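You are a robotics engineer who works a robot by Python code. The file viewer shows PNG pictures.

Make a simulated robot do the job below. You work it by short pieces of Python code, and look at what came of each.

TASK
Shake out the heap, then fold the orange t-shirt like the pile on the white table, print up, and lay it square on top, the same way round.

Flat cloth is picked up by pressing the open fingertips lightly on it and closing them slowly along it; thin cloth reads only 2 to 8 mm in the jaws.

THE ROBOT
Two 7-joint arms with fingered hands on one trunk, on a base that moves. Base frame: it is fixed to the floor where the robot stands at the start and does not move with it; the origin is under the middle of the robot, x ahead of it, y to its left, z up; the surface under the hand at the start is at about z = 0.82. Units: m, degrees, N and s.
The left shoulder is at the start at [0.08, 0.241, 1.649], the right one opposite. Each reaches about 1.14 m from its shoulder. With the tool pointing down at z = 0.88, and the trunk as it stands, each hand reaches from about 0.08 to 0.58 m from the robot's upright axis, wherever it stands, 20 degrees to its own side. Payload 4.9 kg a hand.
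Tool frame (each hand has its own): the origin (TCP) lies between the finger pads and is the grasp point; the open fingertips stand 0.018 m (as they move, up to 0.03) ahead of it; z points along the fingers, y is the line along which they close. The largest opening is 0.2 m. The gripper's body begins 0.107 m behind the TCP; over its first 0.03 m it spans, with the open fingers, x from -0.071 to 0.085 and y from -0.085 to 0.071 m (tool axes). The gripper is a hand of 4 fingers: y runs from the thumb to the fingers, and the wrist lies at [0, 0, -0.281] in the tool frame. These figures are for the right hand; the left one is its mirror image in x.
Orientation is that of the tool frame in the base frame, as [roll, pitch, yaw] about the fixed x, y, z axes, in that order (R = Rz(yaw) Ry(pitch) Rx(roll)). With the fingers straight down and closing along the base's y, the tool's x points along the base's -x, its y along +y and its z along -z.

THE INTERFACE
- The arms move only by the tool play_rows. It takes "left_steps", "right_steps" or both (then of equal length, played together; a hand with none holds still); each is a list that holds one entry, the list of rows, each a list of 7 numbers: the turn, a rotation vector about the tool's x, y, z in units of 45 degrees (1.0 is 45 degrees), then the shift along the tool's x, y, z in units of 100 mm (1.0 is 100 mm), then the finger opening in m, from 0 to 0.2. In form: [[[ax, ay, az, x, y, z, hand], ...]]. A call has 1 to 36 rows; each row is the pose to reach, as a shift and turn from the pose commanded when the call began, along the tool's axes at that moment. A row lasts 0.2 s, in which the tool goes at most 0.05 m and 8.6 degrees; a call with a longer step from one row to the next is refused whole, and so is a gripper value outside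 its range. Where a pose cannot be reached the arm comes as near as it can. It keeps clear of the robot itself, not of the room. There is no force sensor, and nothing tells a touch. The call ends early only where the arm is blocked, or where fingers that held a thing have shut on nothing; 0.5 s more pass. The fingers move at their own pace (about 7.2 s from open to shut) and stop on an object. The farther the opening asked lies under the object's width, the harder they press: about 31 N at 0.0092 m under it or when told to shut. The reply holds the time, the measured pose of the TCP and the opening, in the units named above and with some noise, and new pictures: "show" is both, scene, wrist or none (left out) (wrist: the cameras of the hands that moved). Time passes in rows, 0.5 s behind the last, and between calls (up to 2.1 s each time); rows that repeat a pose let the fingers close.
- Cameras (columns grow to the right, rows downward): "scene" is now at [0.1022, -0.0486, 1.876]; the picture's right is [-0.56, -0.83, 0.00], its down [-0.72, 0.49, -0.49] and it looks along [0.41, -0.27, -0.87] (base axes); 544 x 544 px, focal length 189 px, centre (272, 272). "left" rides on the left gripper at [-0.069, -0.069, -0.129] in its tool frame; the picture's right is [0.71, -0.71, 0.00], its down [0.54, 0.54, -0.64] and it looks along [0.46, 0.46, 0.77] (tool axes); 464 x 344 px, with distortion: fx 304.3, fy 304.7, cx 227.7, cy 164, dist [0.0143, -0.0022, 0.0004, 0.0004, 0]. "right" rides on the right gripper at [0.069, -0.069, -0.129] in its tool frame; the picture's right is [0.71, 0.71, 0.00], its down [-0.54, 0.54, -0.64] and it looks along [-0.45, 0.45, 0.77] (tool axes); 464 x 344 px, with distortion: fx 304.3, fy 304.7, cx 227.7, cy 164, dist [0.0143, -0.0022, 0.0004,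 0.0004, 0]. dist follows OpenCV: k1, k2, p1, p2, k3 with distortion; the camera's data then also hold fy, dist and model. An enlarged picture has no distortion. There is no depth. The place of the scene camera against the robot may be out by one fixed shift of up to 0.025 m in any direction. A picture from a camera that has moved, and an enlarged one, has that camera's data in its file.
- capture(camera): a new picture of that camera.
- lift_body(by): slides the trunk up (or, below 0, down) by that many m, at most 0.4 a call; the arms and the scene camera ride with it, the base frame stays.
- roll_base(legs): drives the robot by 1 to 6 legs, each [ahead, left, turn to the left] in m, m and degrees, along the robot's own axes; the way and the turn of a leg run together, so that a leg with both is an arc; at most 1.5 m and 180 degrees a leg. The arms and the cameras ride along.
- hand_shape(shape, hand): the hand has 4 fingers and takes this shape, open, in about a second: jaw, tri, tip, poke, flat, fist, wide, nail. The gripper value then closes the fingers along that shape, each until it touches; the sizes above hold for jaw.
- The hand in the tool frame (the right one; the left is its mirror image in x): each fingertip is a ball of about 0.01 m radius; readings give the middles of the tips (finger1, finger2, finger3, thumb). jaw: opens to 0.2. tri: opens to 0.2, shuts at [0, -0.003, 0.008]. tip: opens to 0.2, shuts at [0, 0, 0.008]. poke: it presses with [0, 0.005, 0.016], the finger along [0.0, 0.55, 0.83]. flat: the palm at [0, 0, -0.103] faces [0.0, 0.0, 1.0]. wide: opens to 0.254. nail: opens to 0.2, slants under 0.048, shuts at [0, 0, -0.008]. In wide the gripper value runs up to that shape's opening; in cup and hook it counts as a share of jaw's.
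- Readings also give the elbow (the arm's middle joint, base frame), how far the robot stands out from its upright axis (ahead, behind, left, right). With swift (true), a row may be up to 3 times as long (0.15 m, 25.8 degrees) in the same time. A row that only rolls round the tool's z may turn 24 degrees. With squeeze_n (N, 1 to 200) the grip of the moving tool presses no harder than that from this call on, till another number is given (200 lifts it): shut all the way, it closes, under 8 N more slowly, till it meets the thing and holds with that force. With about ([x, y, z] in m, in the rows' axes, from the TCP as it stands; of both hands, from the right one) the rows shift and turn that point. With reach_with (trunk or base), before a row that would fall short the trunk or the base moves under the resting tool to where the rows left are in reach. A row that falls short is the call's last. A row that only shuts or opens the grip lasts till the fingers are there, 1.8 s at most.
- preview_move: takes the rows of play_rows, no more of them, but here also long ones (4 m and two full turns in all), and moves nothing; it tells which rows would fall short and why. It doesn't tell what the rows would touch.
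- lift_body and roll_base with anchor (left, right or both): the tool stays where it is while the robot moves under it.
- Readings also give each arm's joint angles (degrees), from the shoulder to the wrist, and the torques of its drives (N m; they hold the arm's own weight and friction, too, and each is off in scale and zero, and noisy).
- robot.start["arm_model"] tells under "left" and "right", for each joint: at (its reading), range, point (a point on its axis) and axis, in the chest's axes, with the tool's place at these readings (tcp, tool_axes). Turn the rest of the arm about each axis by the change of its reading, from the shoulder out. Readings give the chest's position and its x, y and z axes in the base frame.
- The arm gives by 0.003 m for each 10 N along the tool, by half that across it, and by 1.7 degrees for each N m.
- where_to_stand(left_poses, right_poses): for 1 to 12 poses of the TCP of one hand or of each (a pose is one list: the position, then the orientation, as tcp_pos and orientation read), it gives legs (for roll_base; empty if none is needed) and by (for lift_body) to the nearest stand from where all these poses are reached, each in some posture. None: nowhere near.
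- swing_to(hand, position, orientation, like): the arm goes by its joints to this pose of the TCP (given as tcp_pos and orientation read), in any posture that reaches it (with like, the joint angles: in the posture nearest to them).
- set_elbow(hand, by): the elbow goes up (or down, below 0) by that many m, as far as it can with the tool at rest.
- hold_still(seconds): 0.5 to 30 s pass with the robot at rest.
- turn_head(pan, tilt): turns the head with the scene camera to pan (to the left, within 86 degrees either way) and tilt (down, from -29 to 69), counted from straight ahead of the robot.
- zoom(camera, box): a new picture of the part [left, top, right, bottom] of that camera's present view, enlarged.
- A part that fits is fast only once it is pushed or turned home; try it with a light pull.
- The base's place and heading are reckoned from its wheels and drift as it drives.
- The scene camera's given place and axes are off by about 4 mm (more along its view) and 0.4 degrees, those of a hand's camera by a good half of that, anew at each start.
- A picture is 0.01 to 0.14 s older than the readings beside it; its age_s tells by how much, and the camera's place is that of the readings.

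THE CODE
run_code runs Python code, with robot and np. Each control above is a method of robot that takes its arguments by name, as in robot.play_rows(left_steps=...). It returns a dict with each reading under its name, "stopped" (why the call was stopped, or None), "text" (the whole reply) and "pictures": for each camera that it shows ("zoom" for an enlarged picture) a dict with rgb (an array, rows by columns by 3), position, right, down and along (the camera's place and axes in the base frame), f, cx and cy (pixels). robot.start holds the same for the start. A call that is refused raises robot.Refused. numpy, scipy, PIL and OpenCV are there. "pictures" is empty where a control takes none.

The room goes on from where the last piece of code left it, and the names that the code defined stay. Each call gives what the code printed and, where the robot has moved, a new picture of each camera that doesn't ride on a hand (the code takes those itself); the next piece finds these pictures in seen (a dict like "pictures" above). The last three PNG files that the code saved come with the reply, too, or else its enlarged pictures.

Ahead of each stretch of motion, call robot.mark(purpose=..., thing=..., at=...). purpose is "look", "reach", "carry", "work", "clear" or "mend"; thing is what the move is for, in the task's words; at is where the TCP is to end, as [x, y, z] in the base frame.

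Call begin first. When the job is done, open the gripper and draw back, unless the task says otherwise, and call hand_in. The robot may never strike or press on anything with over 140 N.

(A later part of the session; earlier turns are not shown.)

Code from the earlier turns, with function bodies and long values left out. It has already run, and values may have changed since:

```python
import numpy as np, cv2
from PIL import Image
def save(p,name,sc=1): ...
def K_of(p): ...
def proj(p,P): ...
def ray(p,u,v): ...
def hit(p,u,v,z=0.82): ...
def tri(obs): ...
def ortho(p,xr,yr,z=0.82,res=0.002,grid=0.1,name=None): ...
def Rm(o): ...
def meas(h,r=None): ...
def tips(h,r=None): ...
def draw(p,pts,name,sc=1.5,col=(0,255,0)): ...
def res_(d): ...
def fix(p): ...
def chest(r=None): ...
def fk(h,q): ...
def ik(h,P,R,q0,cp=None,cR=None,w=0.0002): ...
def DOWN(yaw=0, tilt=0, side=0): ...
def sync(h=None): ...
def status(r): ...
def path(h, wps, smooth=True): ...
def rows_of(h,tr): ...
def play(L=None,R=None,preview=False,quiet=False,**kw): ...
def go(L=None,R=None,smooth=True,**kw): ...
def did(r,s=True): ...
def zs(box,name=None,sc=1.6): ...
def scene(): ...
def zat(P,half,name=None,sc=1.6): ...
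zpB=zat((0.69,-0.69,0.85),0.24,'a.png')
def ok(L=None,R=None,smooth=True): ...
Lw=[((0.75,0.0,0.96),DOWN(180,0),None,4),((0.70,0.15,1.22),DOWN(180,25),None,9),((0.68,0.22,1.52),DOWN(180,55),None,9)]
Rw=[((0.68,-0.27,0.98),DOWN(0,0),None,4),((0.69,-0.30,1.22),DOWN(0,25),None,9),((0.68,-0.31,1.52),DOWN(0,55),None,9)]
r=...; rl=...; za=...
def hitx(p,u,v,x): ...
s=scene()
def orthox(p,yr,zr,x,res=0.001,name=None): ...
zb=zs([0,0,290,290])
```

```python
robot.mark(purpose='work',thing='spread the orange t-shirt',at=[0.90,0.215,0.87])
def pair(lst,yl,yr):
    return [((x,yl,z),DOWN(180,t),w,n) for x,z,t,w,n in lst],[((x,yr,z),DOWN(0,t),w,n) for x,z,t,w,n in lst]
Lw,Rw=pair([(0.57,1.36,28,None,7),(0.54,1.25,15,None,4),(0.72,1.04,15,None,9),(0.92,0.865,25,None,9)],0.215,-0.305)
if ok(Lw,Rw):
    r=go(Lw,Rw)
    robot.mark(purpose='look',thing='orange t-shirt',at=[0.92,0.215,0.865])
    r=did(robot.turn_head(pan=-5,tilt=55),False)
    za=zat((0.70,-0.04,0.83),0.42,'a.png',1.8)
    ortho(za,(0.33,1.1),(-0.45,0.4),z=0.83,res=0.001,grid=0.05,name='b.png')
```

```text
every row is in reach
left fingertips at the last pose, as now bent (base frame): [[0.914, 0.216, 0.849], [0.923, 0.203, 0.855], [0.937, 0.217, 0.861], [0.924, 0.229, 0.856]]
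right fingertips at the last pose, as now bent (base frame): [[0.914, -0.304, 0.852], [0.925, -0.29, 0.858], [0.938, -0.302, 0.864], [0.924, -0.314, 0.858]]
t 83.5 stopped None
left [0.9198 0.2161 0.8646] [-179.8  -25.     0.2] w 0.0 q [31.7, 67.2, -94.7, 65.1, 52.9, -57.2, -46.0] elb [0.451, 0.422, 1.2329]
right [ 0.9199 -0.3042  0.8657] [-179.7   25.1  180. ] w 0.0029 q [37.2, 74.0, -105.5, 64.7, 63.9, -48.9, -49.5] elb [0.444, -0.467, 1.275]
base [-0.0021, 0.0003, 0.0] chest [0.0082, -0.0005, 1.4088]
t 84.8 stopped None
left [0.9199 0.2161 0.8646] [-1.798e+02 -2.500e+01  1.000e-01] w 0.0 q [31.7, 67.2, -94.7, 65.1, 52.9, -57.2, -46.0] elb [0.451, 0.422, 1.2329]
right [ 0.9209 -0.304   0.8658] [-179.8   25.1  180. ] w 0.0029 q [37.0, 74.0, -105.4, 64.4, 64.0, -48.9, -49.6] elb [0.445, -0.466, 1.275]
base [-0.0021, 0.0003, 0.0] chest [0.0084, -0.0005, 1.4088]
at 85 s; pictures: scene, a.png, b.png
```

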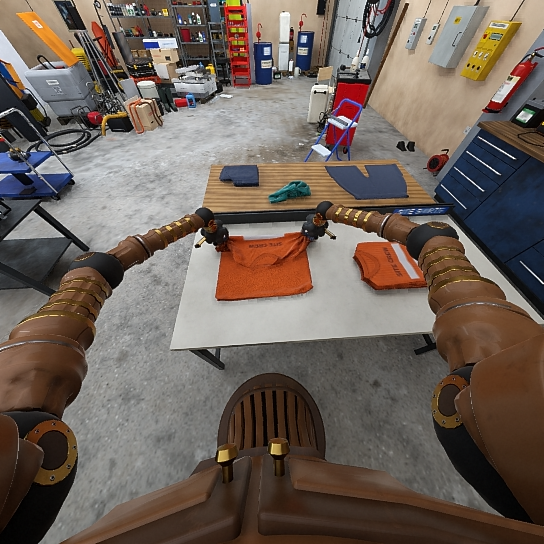

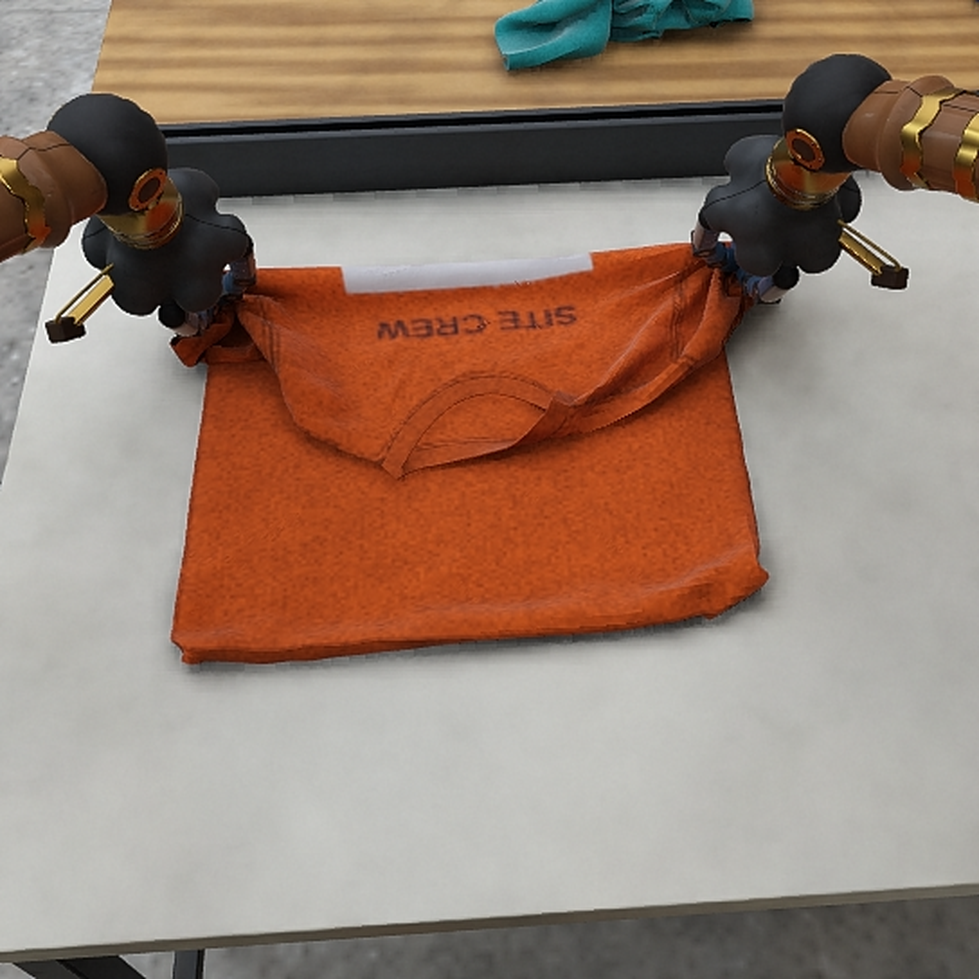

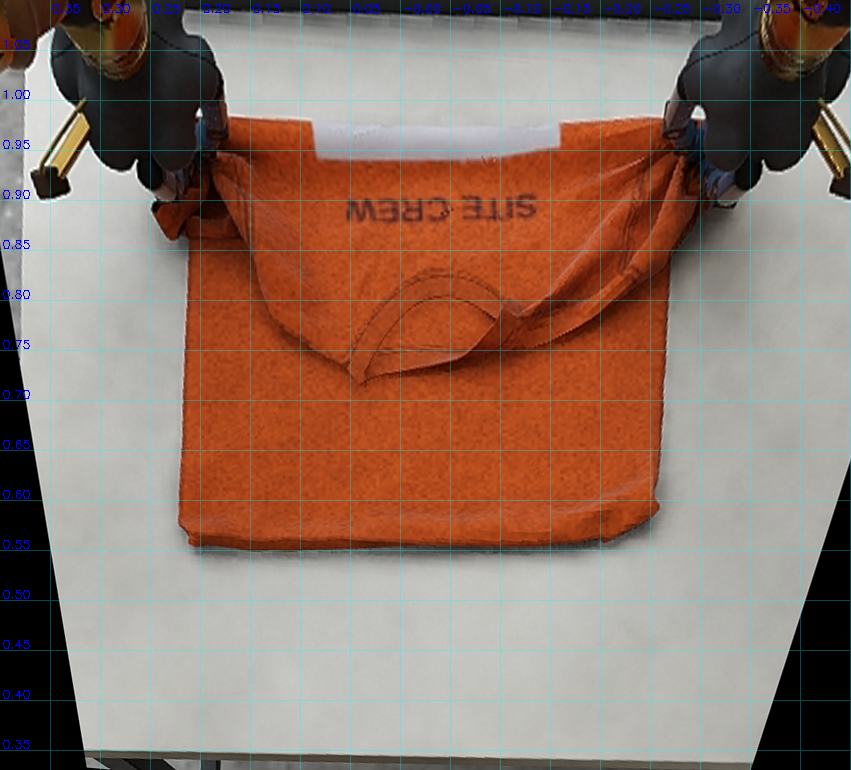

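```python
zl_=zat((0.575,0.19,0.83),0.07,'a.png',1.5)
zr_=zat((0.585,-0.225,0.83),0.07,'b.png',1.5)
zm_=zat((0.56,0.0,0.83),0.12,'c.png',1.5)
print(hit(za,490/1.8,190/1.8,0.82),hit(za,490/1.8,915/1.8,0.82))
```

```text
[ 1.08892881 -0.06798284  0.82      ] [ 0.34773063 -0.01339333  0.82      ]
at 85 s; pictures: a.png, b.png, c.png
```

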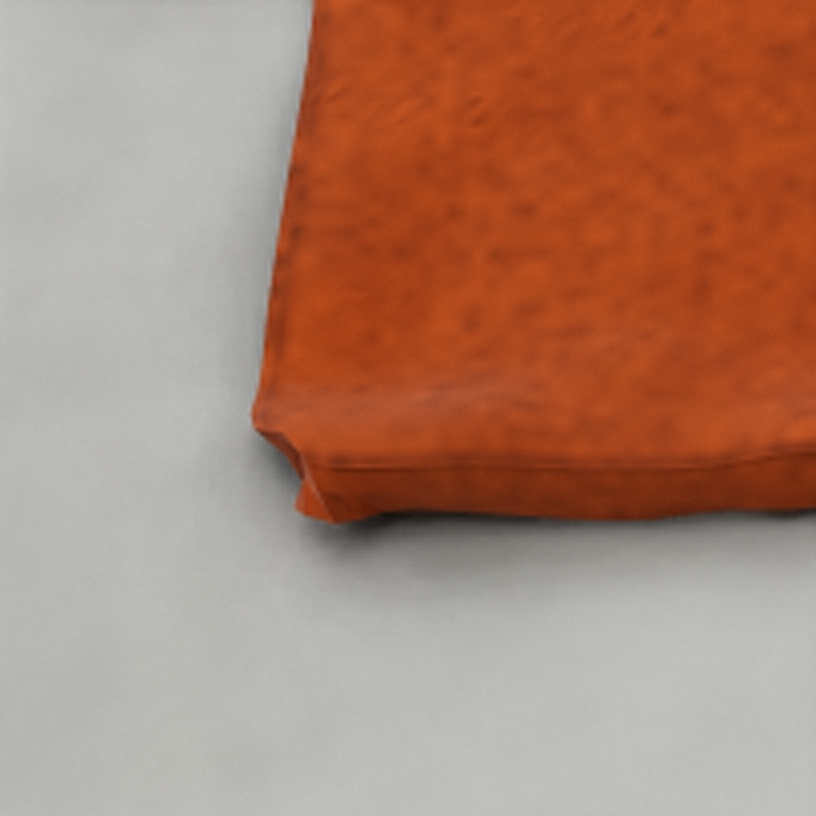

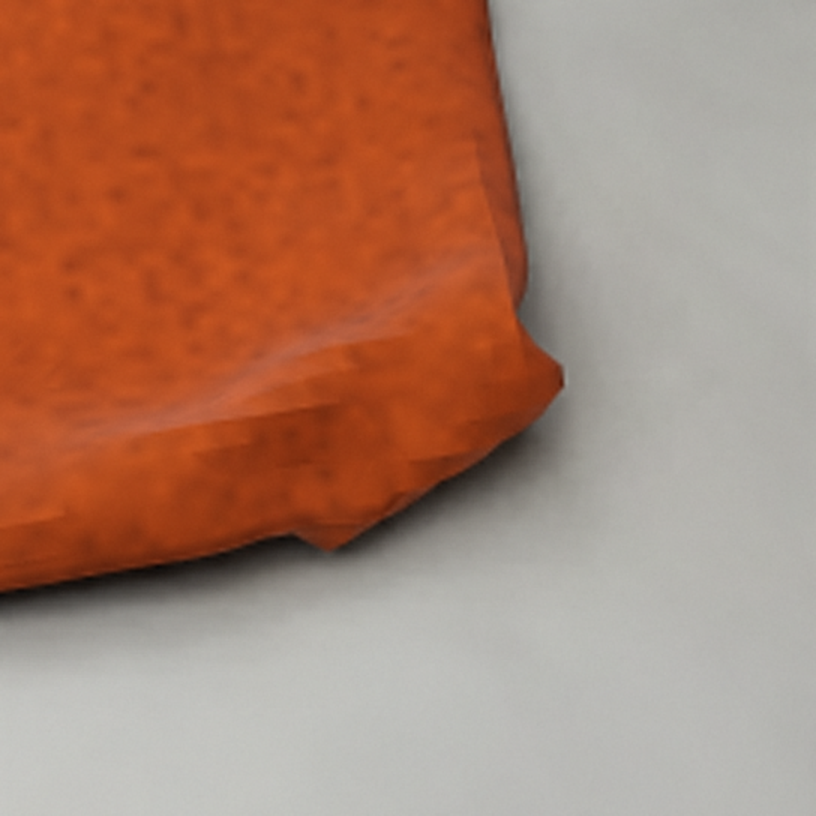

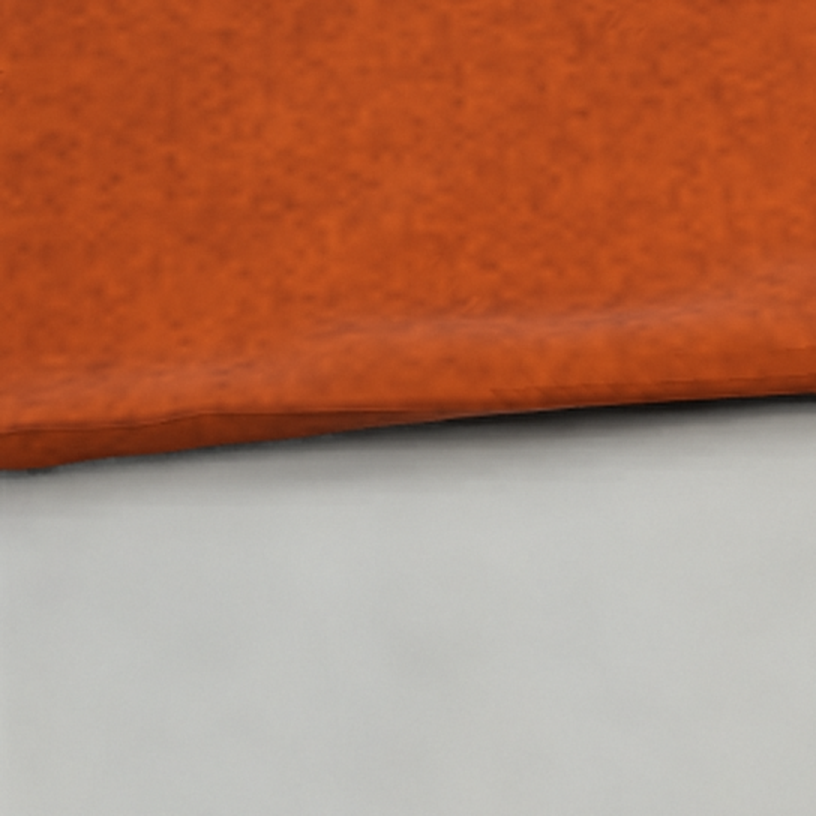

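```python
import time;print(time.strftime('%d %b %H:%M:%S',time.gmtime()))
robot.mark(purpose='work',thing='spread the orange t-shirt',at=[1.0,0.215,0.865])
Lw,Rw=pair([(1.0,0.868,36,None,6)],0.215,-0.305)
if ok(Lw,Rw):
    r=go(Lw,Rw)
    za=zat((0.74,-0.04,0.83),0.38)
    ortho(za,(0.45,1.1),(-0.45,0.4),z=0.83,res=0.001,grid=0.05,name='a.png')
    zl_=zat((0.61,0.19,0.83),0.08,'b.png',1.3)
    zr_=zat((0.61,-0.225,0.83),0.08,'c.png',1.3)
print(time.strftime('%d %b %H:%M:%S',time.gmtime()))
```

```text
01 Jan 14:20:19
every row is in reach
left fingertips at the last pose, as now bent (base frame): [[0.997, 0.216, 0.851], [1.005, 0.202, 0.858], [1.016, 0.216, 0.867], [1.005, 0.229, 0.86]]
right fingertips at the last pose, as now bent (base frame): [[0.996, -0.304, 0.855], [1.006, -0.291, 0.862], [1.018, -0.302, 0.871], [1.005, -0.314, 0.862]]
t 86.5 stopped None
left [1.0007 0.2154 0.8673] [-179.6  -35.7   -0.3] w 0.0 q [24.7, 66.4, -92.6, 51.2, 47.7, -44.1, -47.1] elb [0.469, 0.374, 1.229]
right [ 1.0012 -0.305   0.8683] [180.   35.8 179.9] w 0.0029 q [30.5, 70.8, -101.8, 50.5, 59.1, -37.4, -52.1] elb [0.462, -0.419, 1.255]
base [-0.0021, 0.0003, 0.0] chest [0.0091, -0.0005, 1.4099]
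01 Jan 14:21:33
at 87 s; pictures: scene, a.png, b.png, c.png
```

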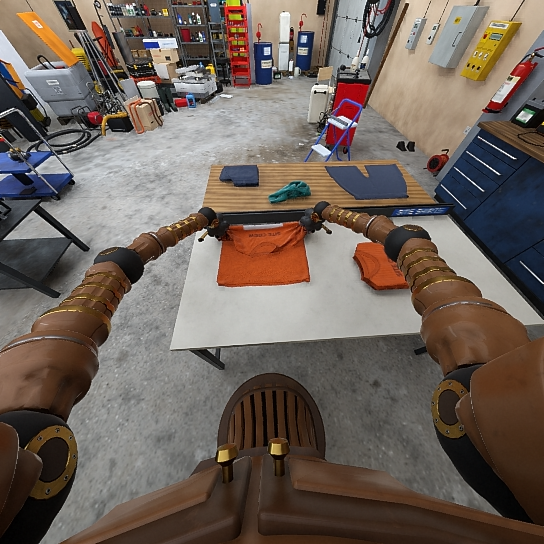

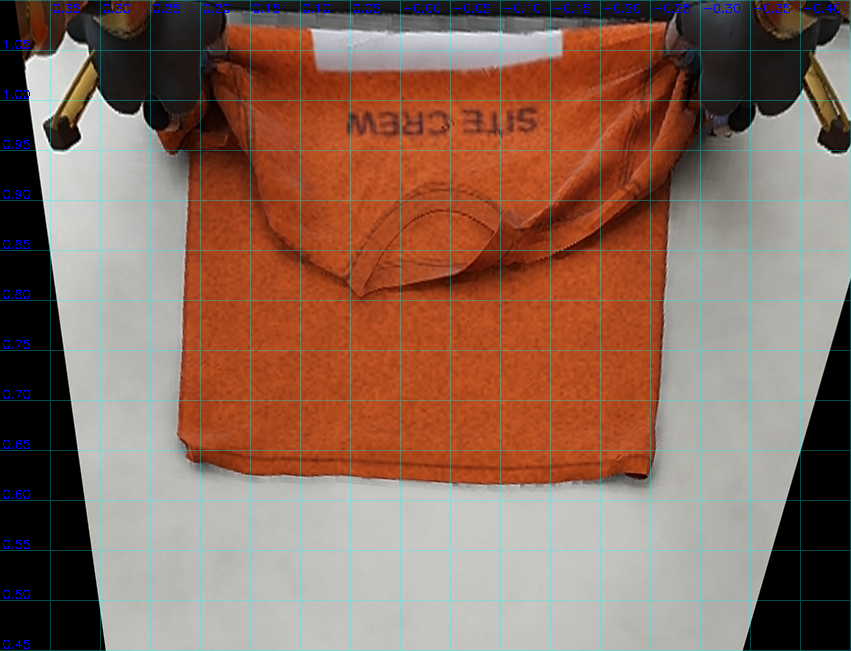

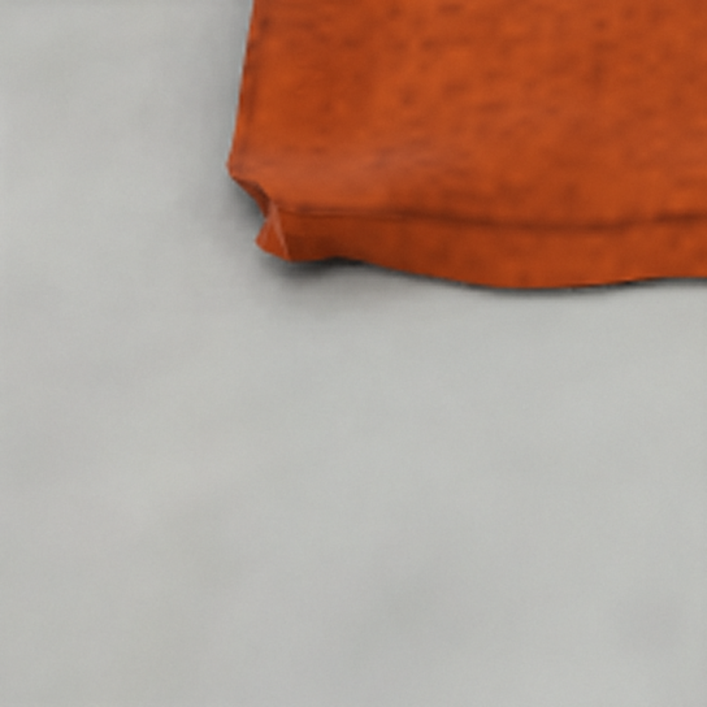

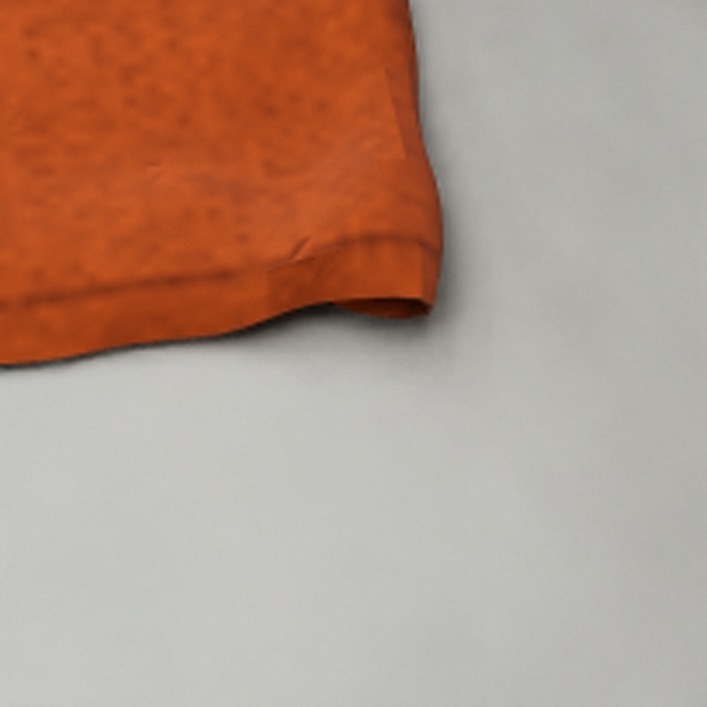

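```python
robot.mark(purpose='clear',thing='sleeves of the orange t-shirt',at=[0.93,0.225,0.96])
Lw=[(None,None,0.045,2),((0.94,0.225,0.96),DOWN(180,30),None,4)]
Rw=[(None,None,0.045,2),((0.94,-0.31,0.96),DOWN(0,30),None,4)]
Lw+=[((0.70,0.207,0.95),DOWN(180,3),None,7),((0.657,0.203,0.895),DOWN(180),None,4)]
Rw+=[((0.68,-0.245,0.95),DOWN(0,3),None,7),((0.638,-0.237,0.895),DOWN(),None,4)]
robot.mark(purpose='reach',thing='hem corners of the orange t-shirt',at=[0.657,0.203,0.895])
if ok(Lw,Rw):
    r=go(Lw,Rw)
    za=zat((0.76,-0.04,0.83),0.38,'a.png',1.7)
    rr=robot.capture(camera='right')['pictures']['right']
    rl=robot.capture(camera='left')['pictures']['left']
    draw(rl,[(0.657,0.203,0.825),(0.645,0.215,0.825)],'b.png',1.7);draw(rr,[(0.638,-0.237,0.825),(0.625,-0.25,0.825)],'c.png',1.7)
```

```text
every row is in reach
left fingertips at the last pose, as now bent (base frame): [[0.645, 0.203, 0.883], [0.656, 0.189, 0.884], [0.67, 0.203, 0.884], [0.657, 0.216, 0.885]]
right fingertips at the last pose, as now bent (base frame): [[0.627, -0.236, 0.886], [0.64, -0.223, 0.886], [0.654, -0.234, 0.886], [0.639, -0.246, 0.886]]
t 91.3 stopped None
left [0.6569 0.2031 0.8949] [1.799e+02 1.000e-01 3.000e-01] w 0.0458 q [47.5, 69.3, -101.2, 100.0, 67.4, -83.0, -33.9] elb [0.391, 0.52, 1.244]
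right [ 0.638  -0.2353  0.8951] [1.799e+02 1.000e-01 1.799e+02] w 0.0458 q [49.4, 79.7, -111.1, 103.6, 74.1, -72.1, -31.2] elb [0.394, -0.5481, 1.314]
base [-0.0021, 0.0003, 0.0] chest [0.0071, -0.0003, 1.4088]
at 91 s; pictures: scene, a.png, b.png, c.png
```

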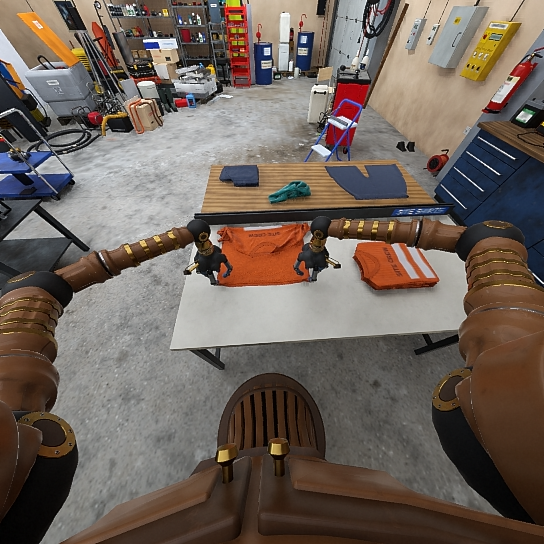

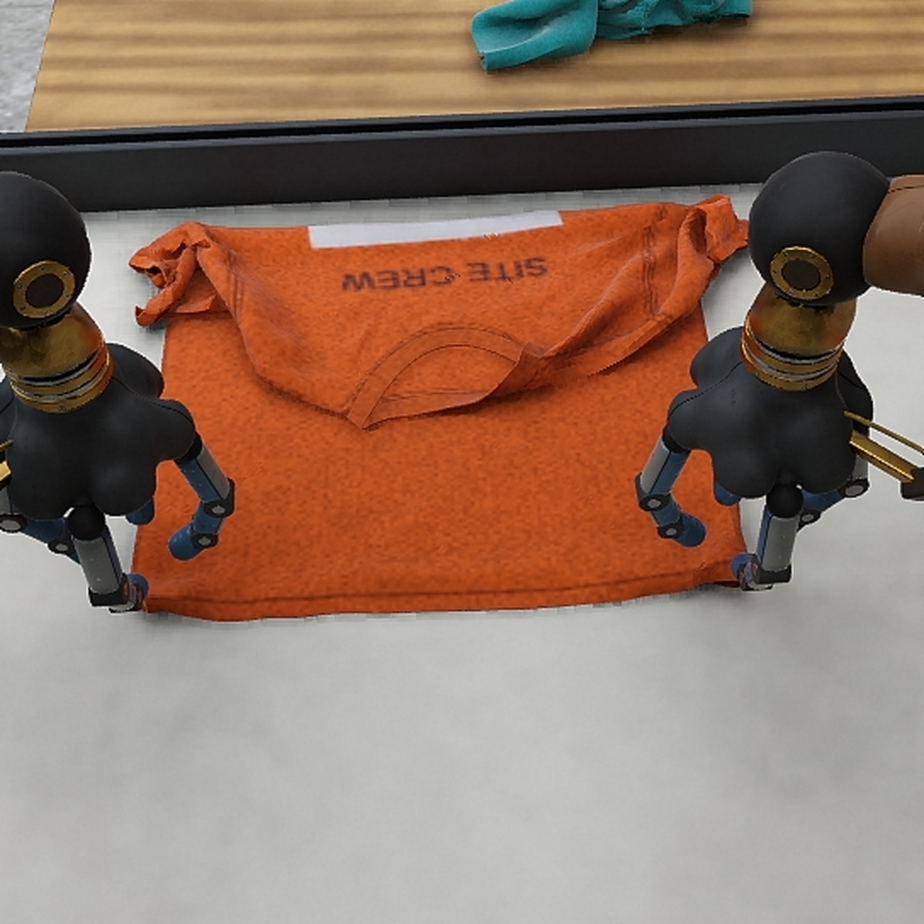

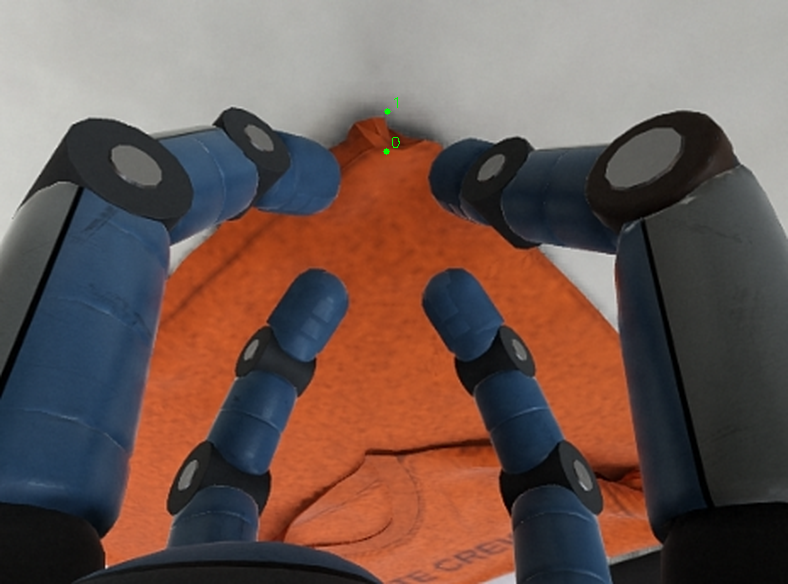

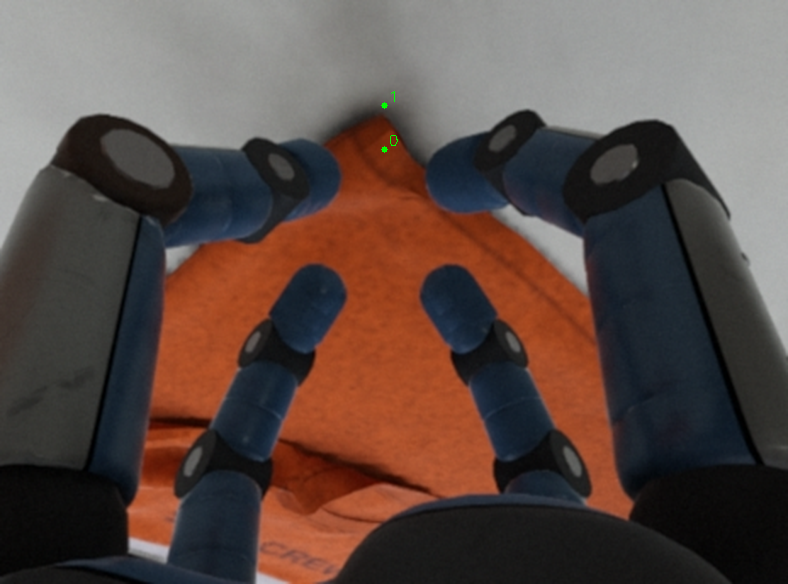

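```python
robot.mark(purpose='reach',thing='hem corners of the orange t-shirt',at=[0.661,0.199,0.841])
r=go([((0.661,0.199,0.841),None,None,4),(None,None,0.0,2)],[((0.645,-0.231,0.841),None,None,4),(None,None,0.0,2)])
print(r['left_fingertips'],r['right_fingertips'])
robot.mark(purpose='work',thing='shake out the orange t-shirt',at=[0.80,0.19,1.60])
Lw=[((0.67,0.199,0.93),DOWN(180,0),None,4),((0.76,0.195,1.25),DOWN(180,35),None,10),((0.80,0.19,1.60),DOWN(180,65),None,10)]
Rw=[((0.66,-0.232,0.93),DOWN(0,0),None,4),((0.76,-0.238,1.25),DOWN(0,35),None,10),((0.80,-0.243,1.60),DOWN(0,65),None,10)]
if ok(Lw,Rw):
    r=go(Lw,Rw);print(r['left_fingertips'],r['right_fingertips'])
    za=zat((0.80,-0.03,1.22),0.5,'a.png',1.8)
    orthox(za,(-0.45,0.4),(0.85,1.65),0.81,name='b.png')
```

```text
t 94.8 stopped None
left [0.6609 0.1991 0.8428] [ 1.798e+02 -1.000e-01  3.000e-01] w 0.0 q [46.2, 65.7, -103.4, 94.9, 64.0, -79.6, -35.8] elb [0.388, 0.504, 1.2169]
right [ 0.6458 -0.2295  0.843 ] [179.8   0.2 179.8] w 0.0 q [47.1, 75.8, -113.7, 97.9, 71.3, -69.0, -32.5] elb [0.4, -0.53, 1.284]
base [-0.0021, 0.0003, 0.0] chest [0.0059, -0.0002, 1.4095]
[[-0.0099, 0.0011, 0.0105], [0.0018, 0.0117, 0.0091], [0.0122, 0.0041, 0.0098], [0.0004, -0.0105, 0.0093]] [[0.011, 0.0038, 0.0077], [0.0007, 0.0124, 0.0099], [-0.0109, 0.0021, 0.0101], [-0.0001, -0.0112, 0.009]]
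every row is in reach
left fingertips at the last pose, as now bent (base frame): [[0.805, 0.188, 1.586], [0.808, 0.177, 1.598], [0.814, 0.185, 1.606], [0.808, 0.199, 1.595]]
right fingertips at the last pose, as now bent (base frame): [[0.802, -0.238, 1.586], [0.807, -0.229, 1.595], [0.813, -0.239, 1.606], [0.807, -0.252, 1.596]]
t 100.8 stopped None
left [0.7999 0.1903 1.5995] [-179.8  -65.    -0.2] w 0.0 q [48.9, 105.7, -58.8, 111.1, 57.4, -83.9, -27.3] elb [0.386, 0.537, 1.551]
right [ 0.7989 -0.2403  1.6   ] [-179.4   64.9 -179.4] w 0.0 q [56.7, 108.2, -60.2, 111.5, 61.8, -76.7, -28.8] elb [0.34, -0.571, 1.569]
base [-0.0021, 0.0003, 0.0] chest [0.0066, -0.0003, 1.4091]
[[-0.0089, -0.0009, 0.0092], [0.0018, 0.0113, 0.0066], [0.0122, 0.0041, 0.0098], [-0.0005, -0.0111, 0.0095]] [[0.011, 0.0038, 0.0077], [0.0007, 0.0124, 0.0099], [-0.0097, 0.0028, 0.0104], [0.0004, -0.0106, 0.0083]]
at 101 s; pictures: scene, a.png, b.png
```

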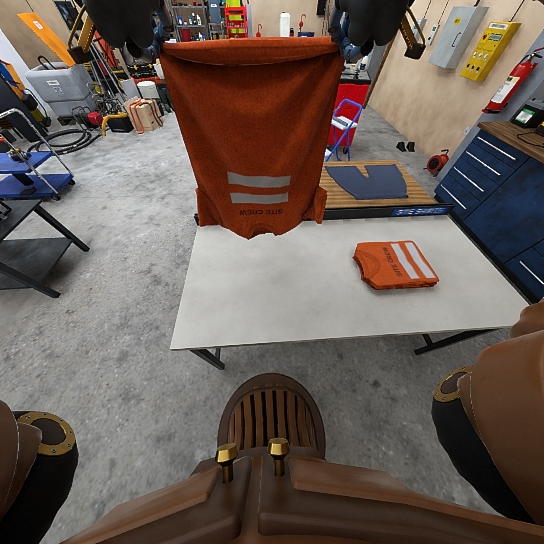

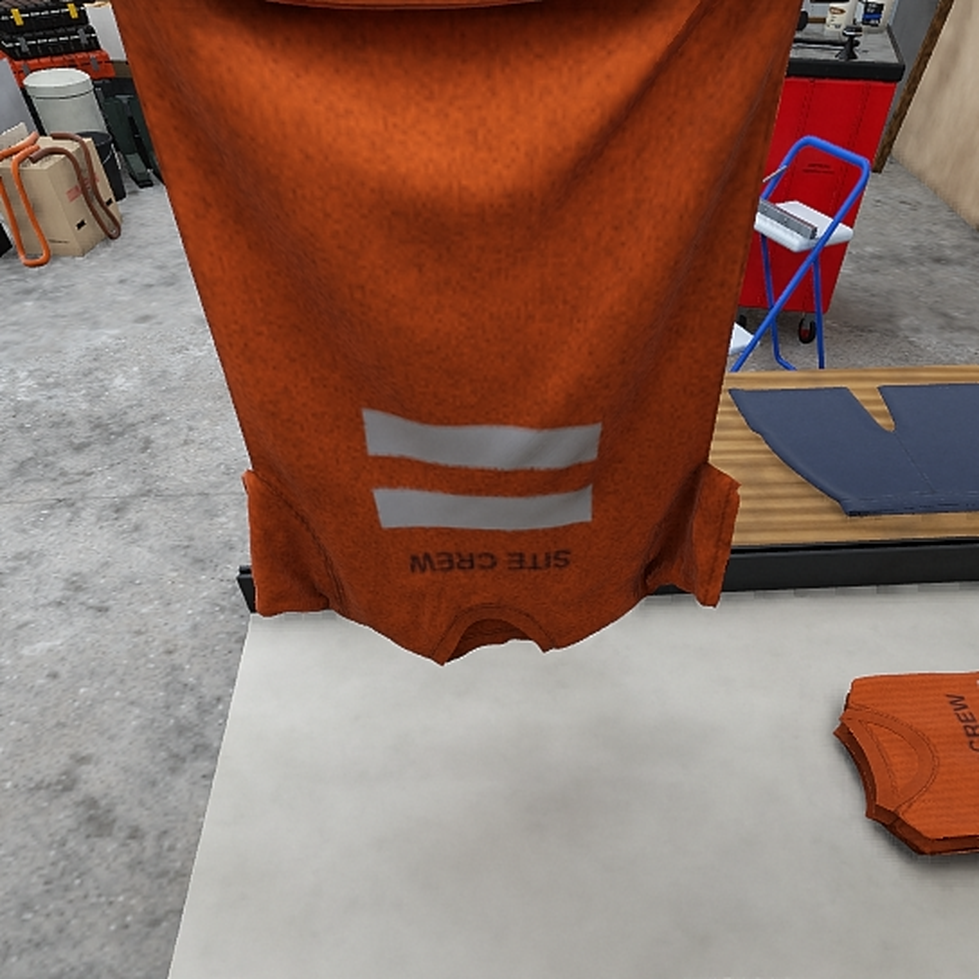

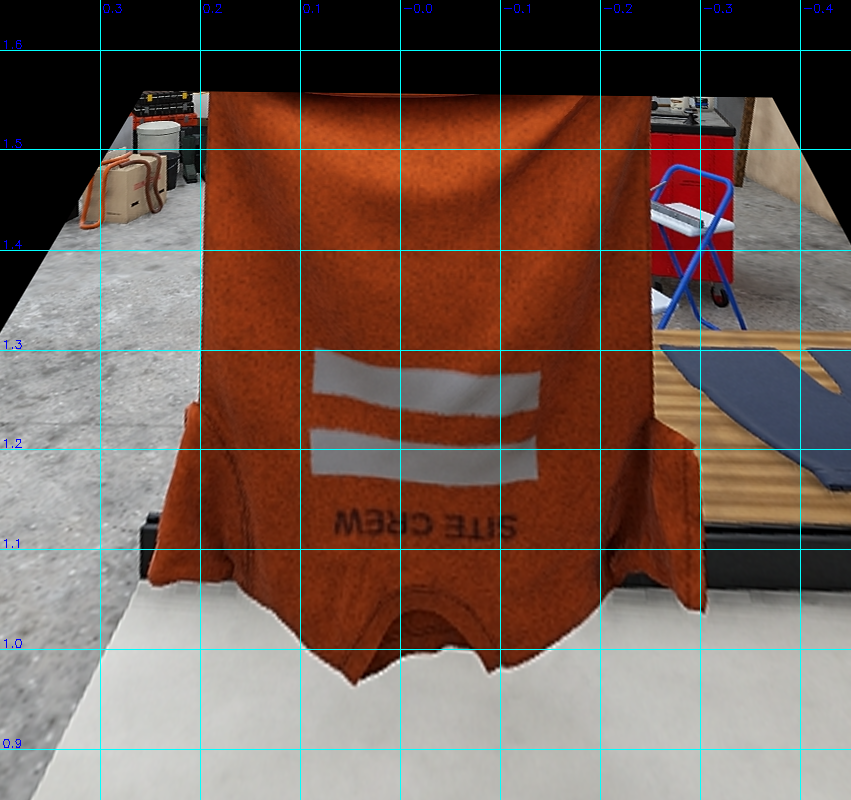

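```python
zs([130,0,370,120],'a.png',1.7)
zs([180,170,260,250],'b.png',1.3)
zs([265,170,345,250],'c.png',1.3);
```

```text
at 102 s; pictures: a.png, b.png, c.png
```

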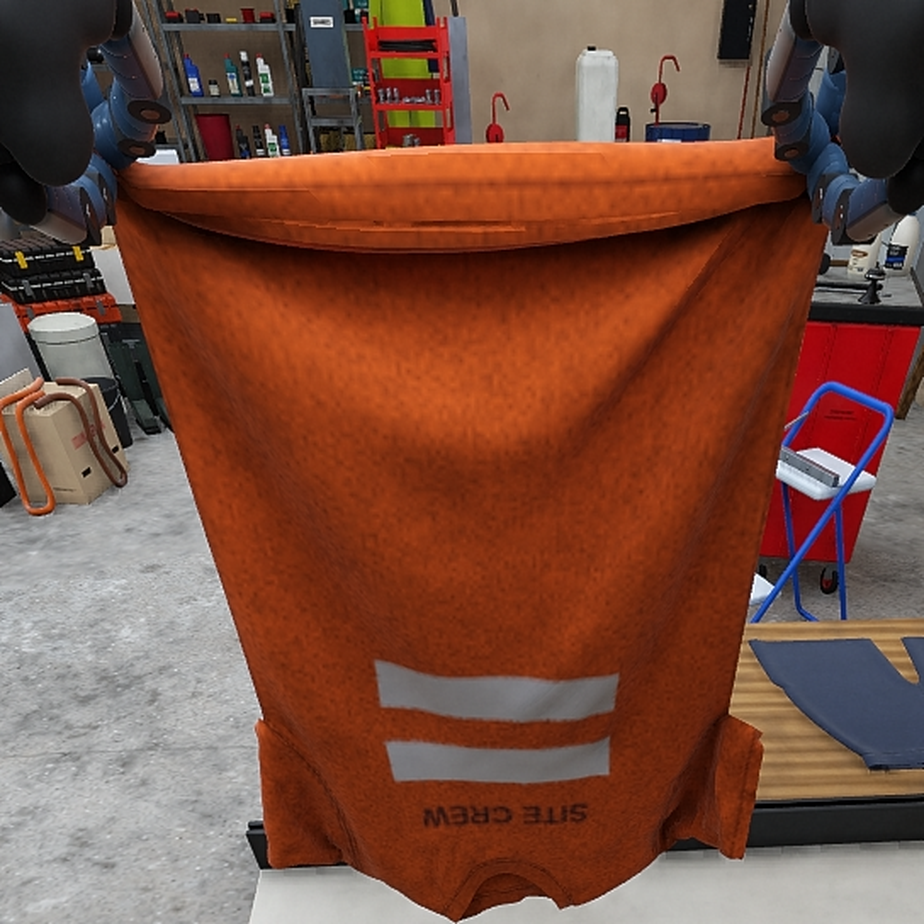

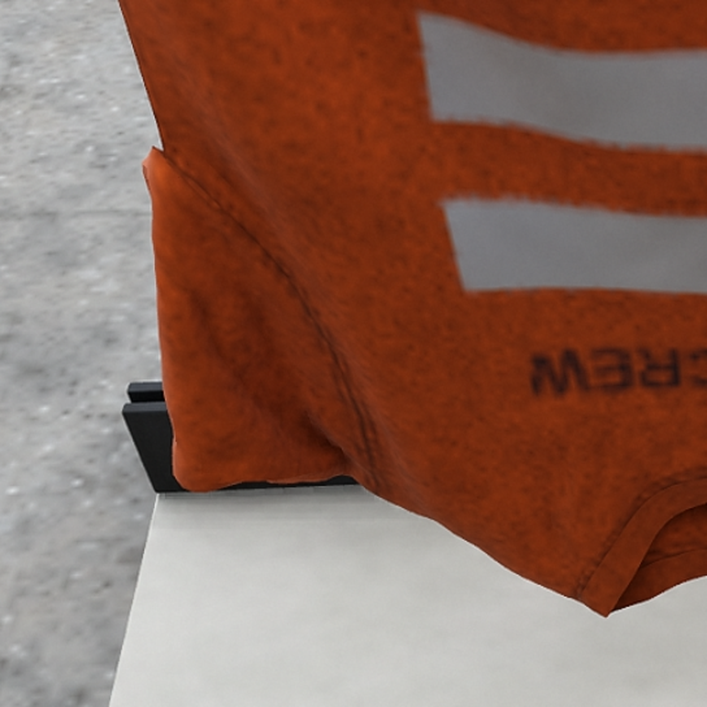

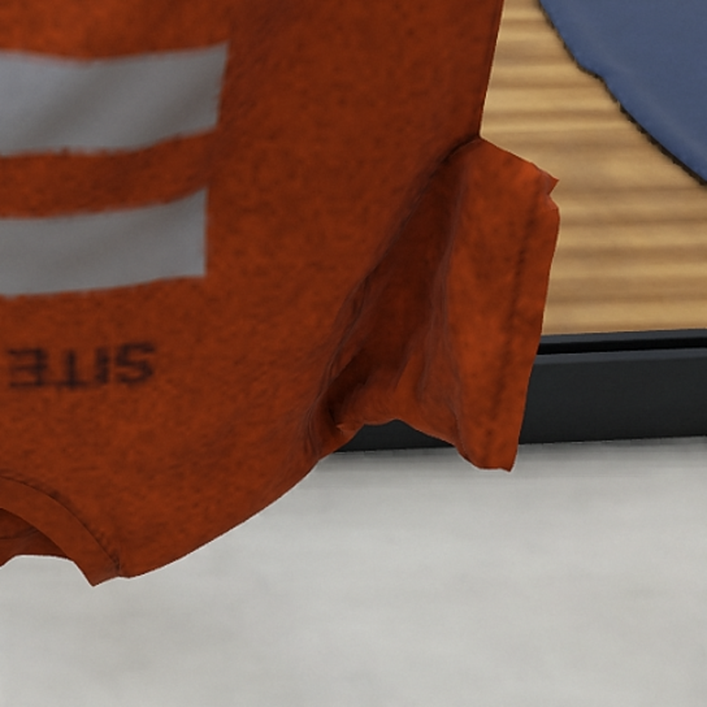

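```python
robot.mark(purpose='work',thing='shake out the orange t-shirt',at=[0.86,0.192,1.60])
YL,YR=0.194,-0.254
seq=[(0.80,1.62),(0.80,1.64),(0.80,1.54),(0.80,1.54),(0.82,1.66),(0.82,1.54),(0.82,1.54),(0.84,1.66),(0.84,1.56),(0.85,1.56),(0.86,1.57),(0.87,1.57),(0.88,1.57)]
L=[(np.array([x,YL,z]),DOWN(180,65),0.0) for x,z in seq];R=[(np.array([x,YR,z]),DOWN(0,65),0.0) for x,z in seq]
if play(L,R,preview=True)['text'].startswith('every'):
    r=play(L,R,swift=True);print(r['left_fingertips'],r['right_fingertips'])
    zs([130,20,380,270],'a.png',1.8)
    za=zat((0.88,-0.03,1.2),0.48)
    orthox(za,(-0.45,0.4),(0.85,1.65),0.89,name='b.png')
```

```text
every row is in reach
left fingertips at the last pose, as now bent (base frame): [[0.884, 0.195, 1.557], [0.887, 0.183, 1.568], [0.894, 0.19, 1.576], [0.889, 0.205, 1.565]]
right fingertips at the last pose, as now bent (base frame): [[0.882, -0.249, 1.557], [0.887, -0.24, 1.565], [0.893, -0.25, 1.575], [0.887, -0.262, 1.566]]
t 105.4 stopped None
left [0.8811 0.1942 1.5686] [-179.8  -64.9   -0.2] w 0.0 q [44.5, 102.7, -64.1, 101.8, 52.4, -77.6, -31.4] elb [0.415, 0.517, 1.526]
right [ 0.8799 -0.2511  1.5686] [-179.8   65.   180. ] w 0.0 q [51.8, 105.1, -66.1, 102.4, 56.7, -71.0, -32.6] elb [0.374, -0.5529, 1.543]
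base [-0.0019, 0.0003, 0.0] chest [0.0091, -0.0004, 1.4098]
[[-0.0089, -0.0009, 0.0092], [0.0018, 0.0113, 0.0066], [0.0122, 0.0041, 0.0098], [-0.0005, -0.0111, 0.0095]] [[0.011, 0.0038, 0.0077], [0.0007, 0.0124, 0.0099], [-0.0097, 0.0028, 0.0104], [0.0004, -0.0106, 0.0083]]
at 106 s; pictures: scene, a.png, b.png
```

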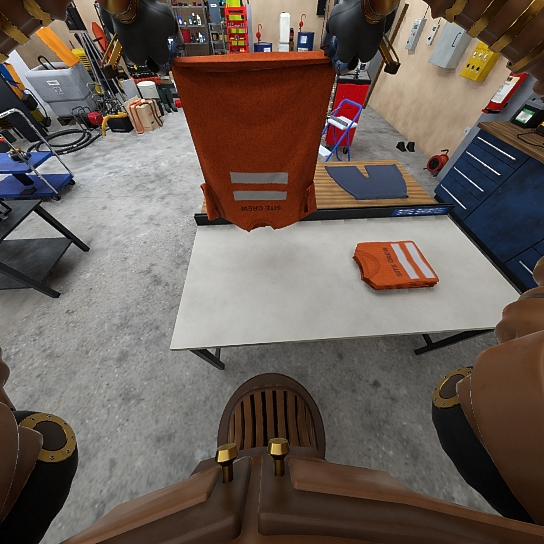

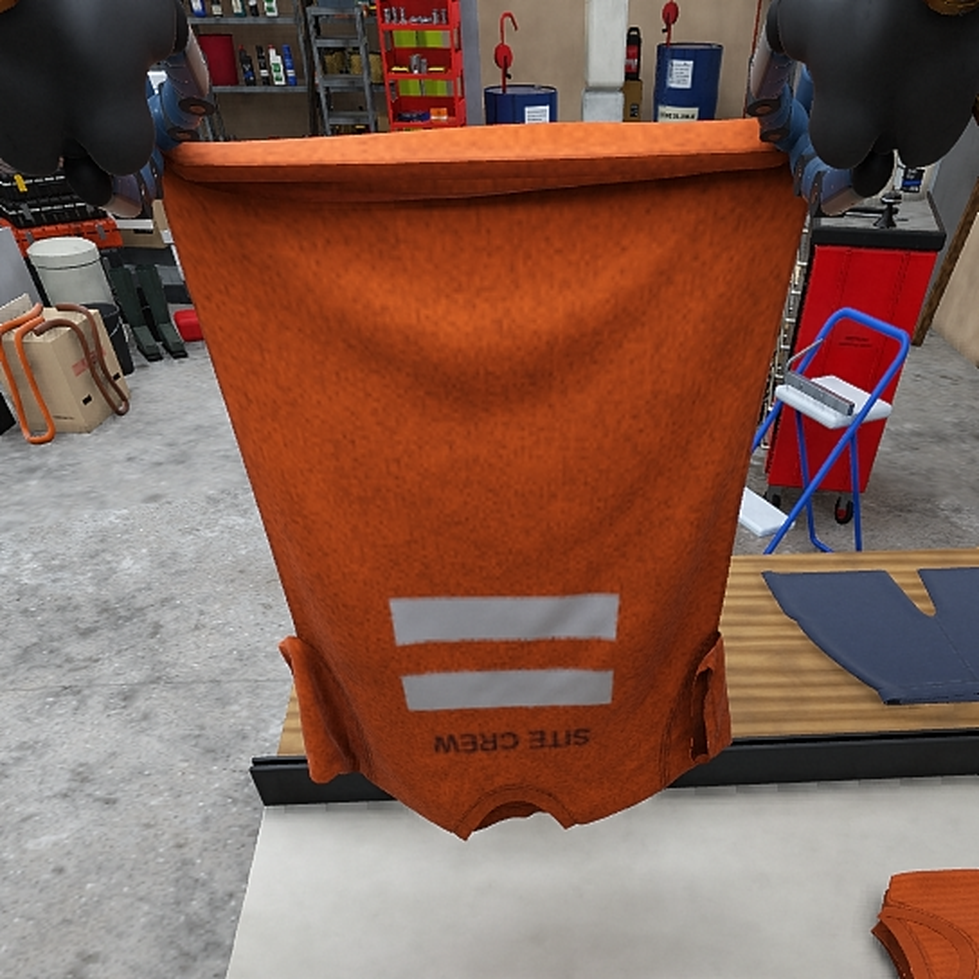

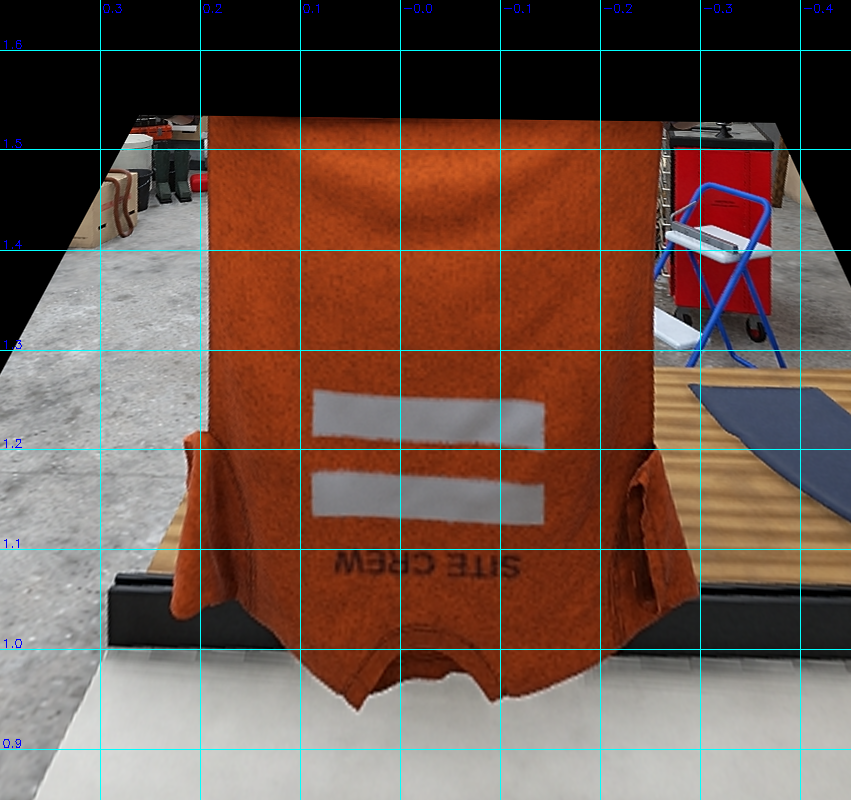

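```python
robot.mark(purpose='work',thing='lay the orange t-shirt flat',at=[0.38,0.19,0.85])
lst=[(1.04,1.52,65,6),(1.035,1.475,63,2),(0.72,1.16,32,11),(0.43,0.875,4,11),(0.372,0.850,0,3)]
Lw=[((x+0.008,0.192,z-(0.008 if z>0.9 else 0)),DOWN(180,t),None,n) for x,z,t,n in lst]
Rw=[((x-0.004,-0.252,z),DOWN(0,t),None,n) for x,z,t,n in lst]
if ok(Lw,Rw):
    r=go(Lw,Rw)
    za=zat((0.64,-0.03,0.83),0.45,'a.png',1.8)
    ortho(za,(0.30,1.1),(-0.45,0.4),z=0.826,res=0.001,grid=0.05,name='b.png')
```

```text
every row is in reach
left fingertips at the last pose, as now bent (base frame): [[0.371, 0.193, 0.84], [0.382, 0.181, 0.842], [0.392, 0.188, 0.839], [0.38, 0.203, 0.839]]
right fingertips at the last pose, as now bent (base frame): [[0.358, -0.247, 0.841], [0.368, -0.238, 0.84], [0.379, -0.248, 0.839], [0.369, -0.26, 0.84]]
t 113.6 stopped None
left [0.3782 0.1923 0.8502] [-179.8    0.     0.2] w 0.0 q [67.0, 63.7, -126.8, 134.8, 45.8, -86.1, -11.5] elb [0.263, 0.587, 1.189]
right [ 0.3688 -0.2498  0.8491] [179.9   0.2 179.9] w 0.0 q [73.5, 70.4, -130.6, 136.3, 46.4, -79.3, -15.6] elb [0.227, -0.627, 1.234]
base [-0.0021, 0.0003, 0.0] chest [0.0039, -0.0004, 1.4093]
at 114 s; pictures: scene, a.png, b.png
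```

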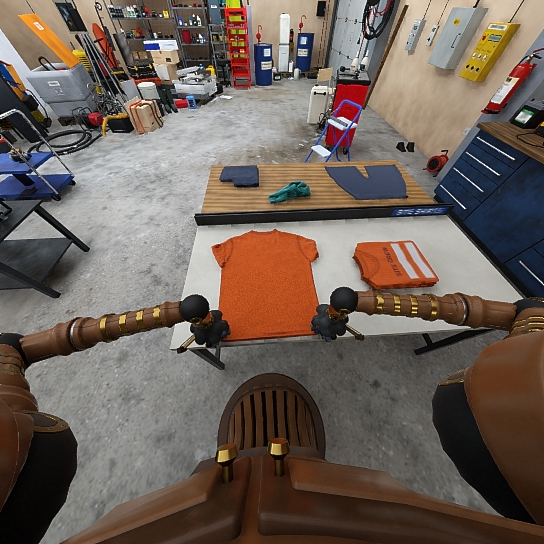

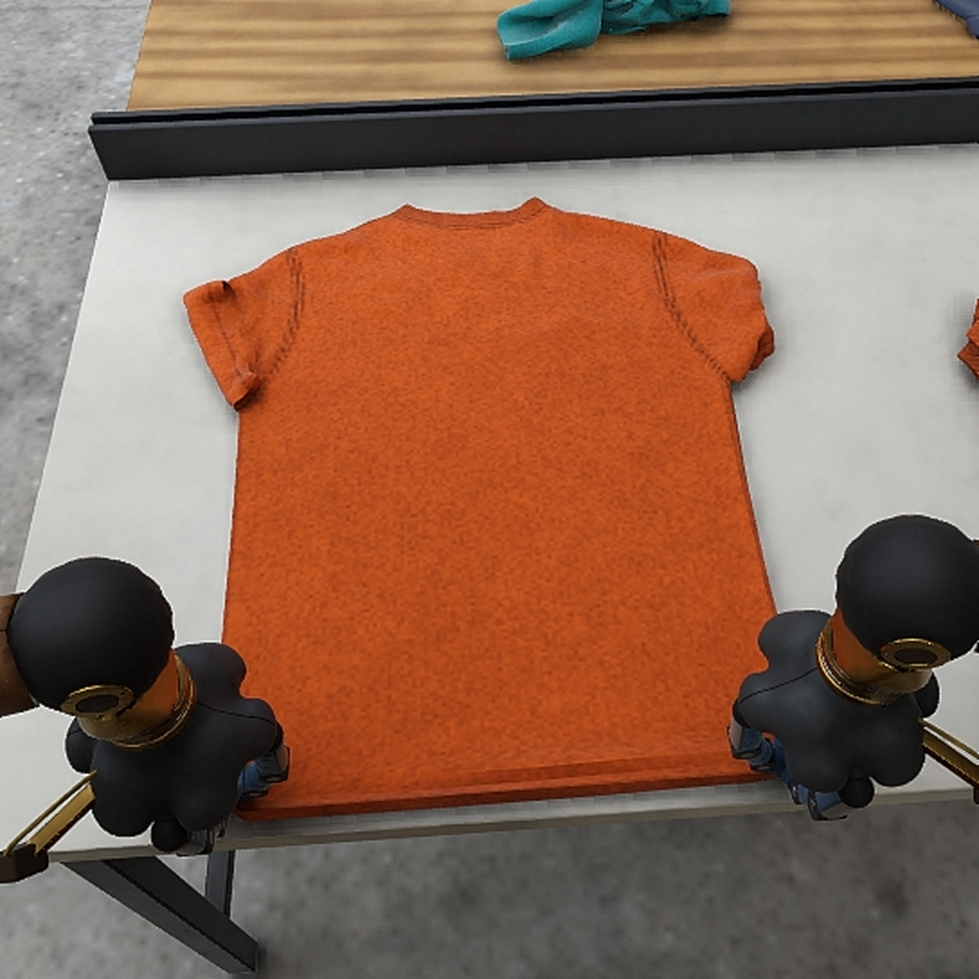

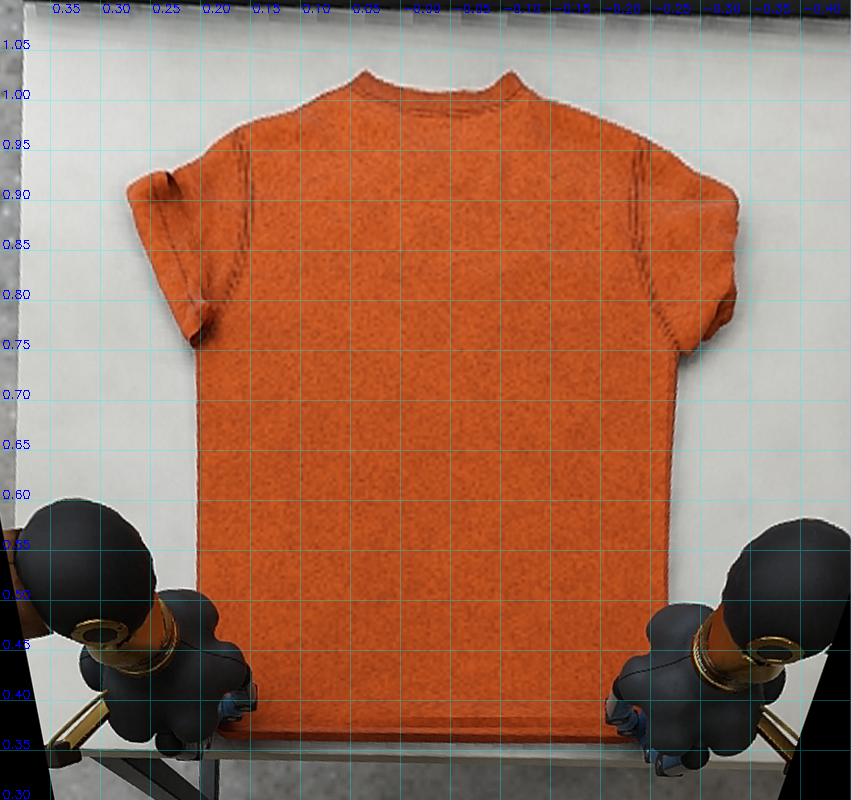

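```python
zL=zat((0.85,0.21,0.83),0.12,'a.png',1.5)
zR=zat((0.85,-0.29,0.83),0.12,'b.png',1.5)
zpC=zat((0.69,-0.68,0.86),0.27,'c.png',1.7)
print(zpC['position'],zpB['position'])
```

```text
[ 0.13199066 -0.01352278  1.64301435] [ 0.11219066 -0.04872278  1.75481435]
at 114 s; pictures: a.png, b.png, c.png
```

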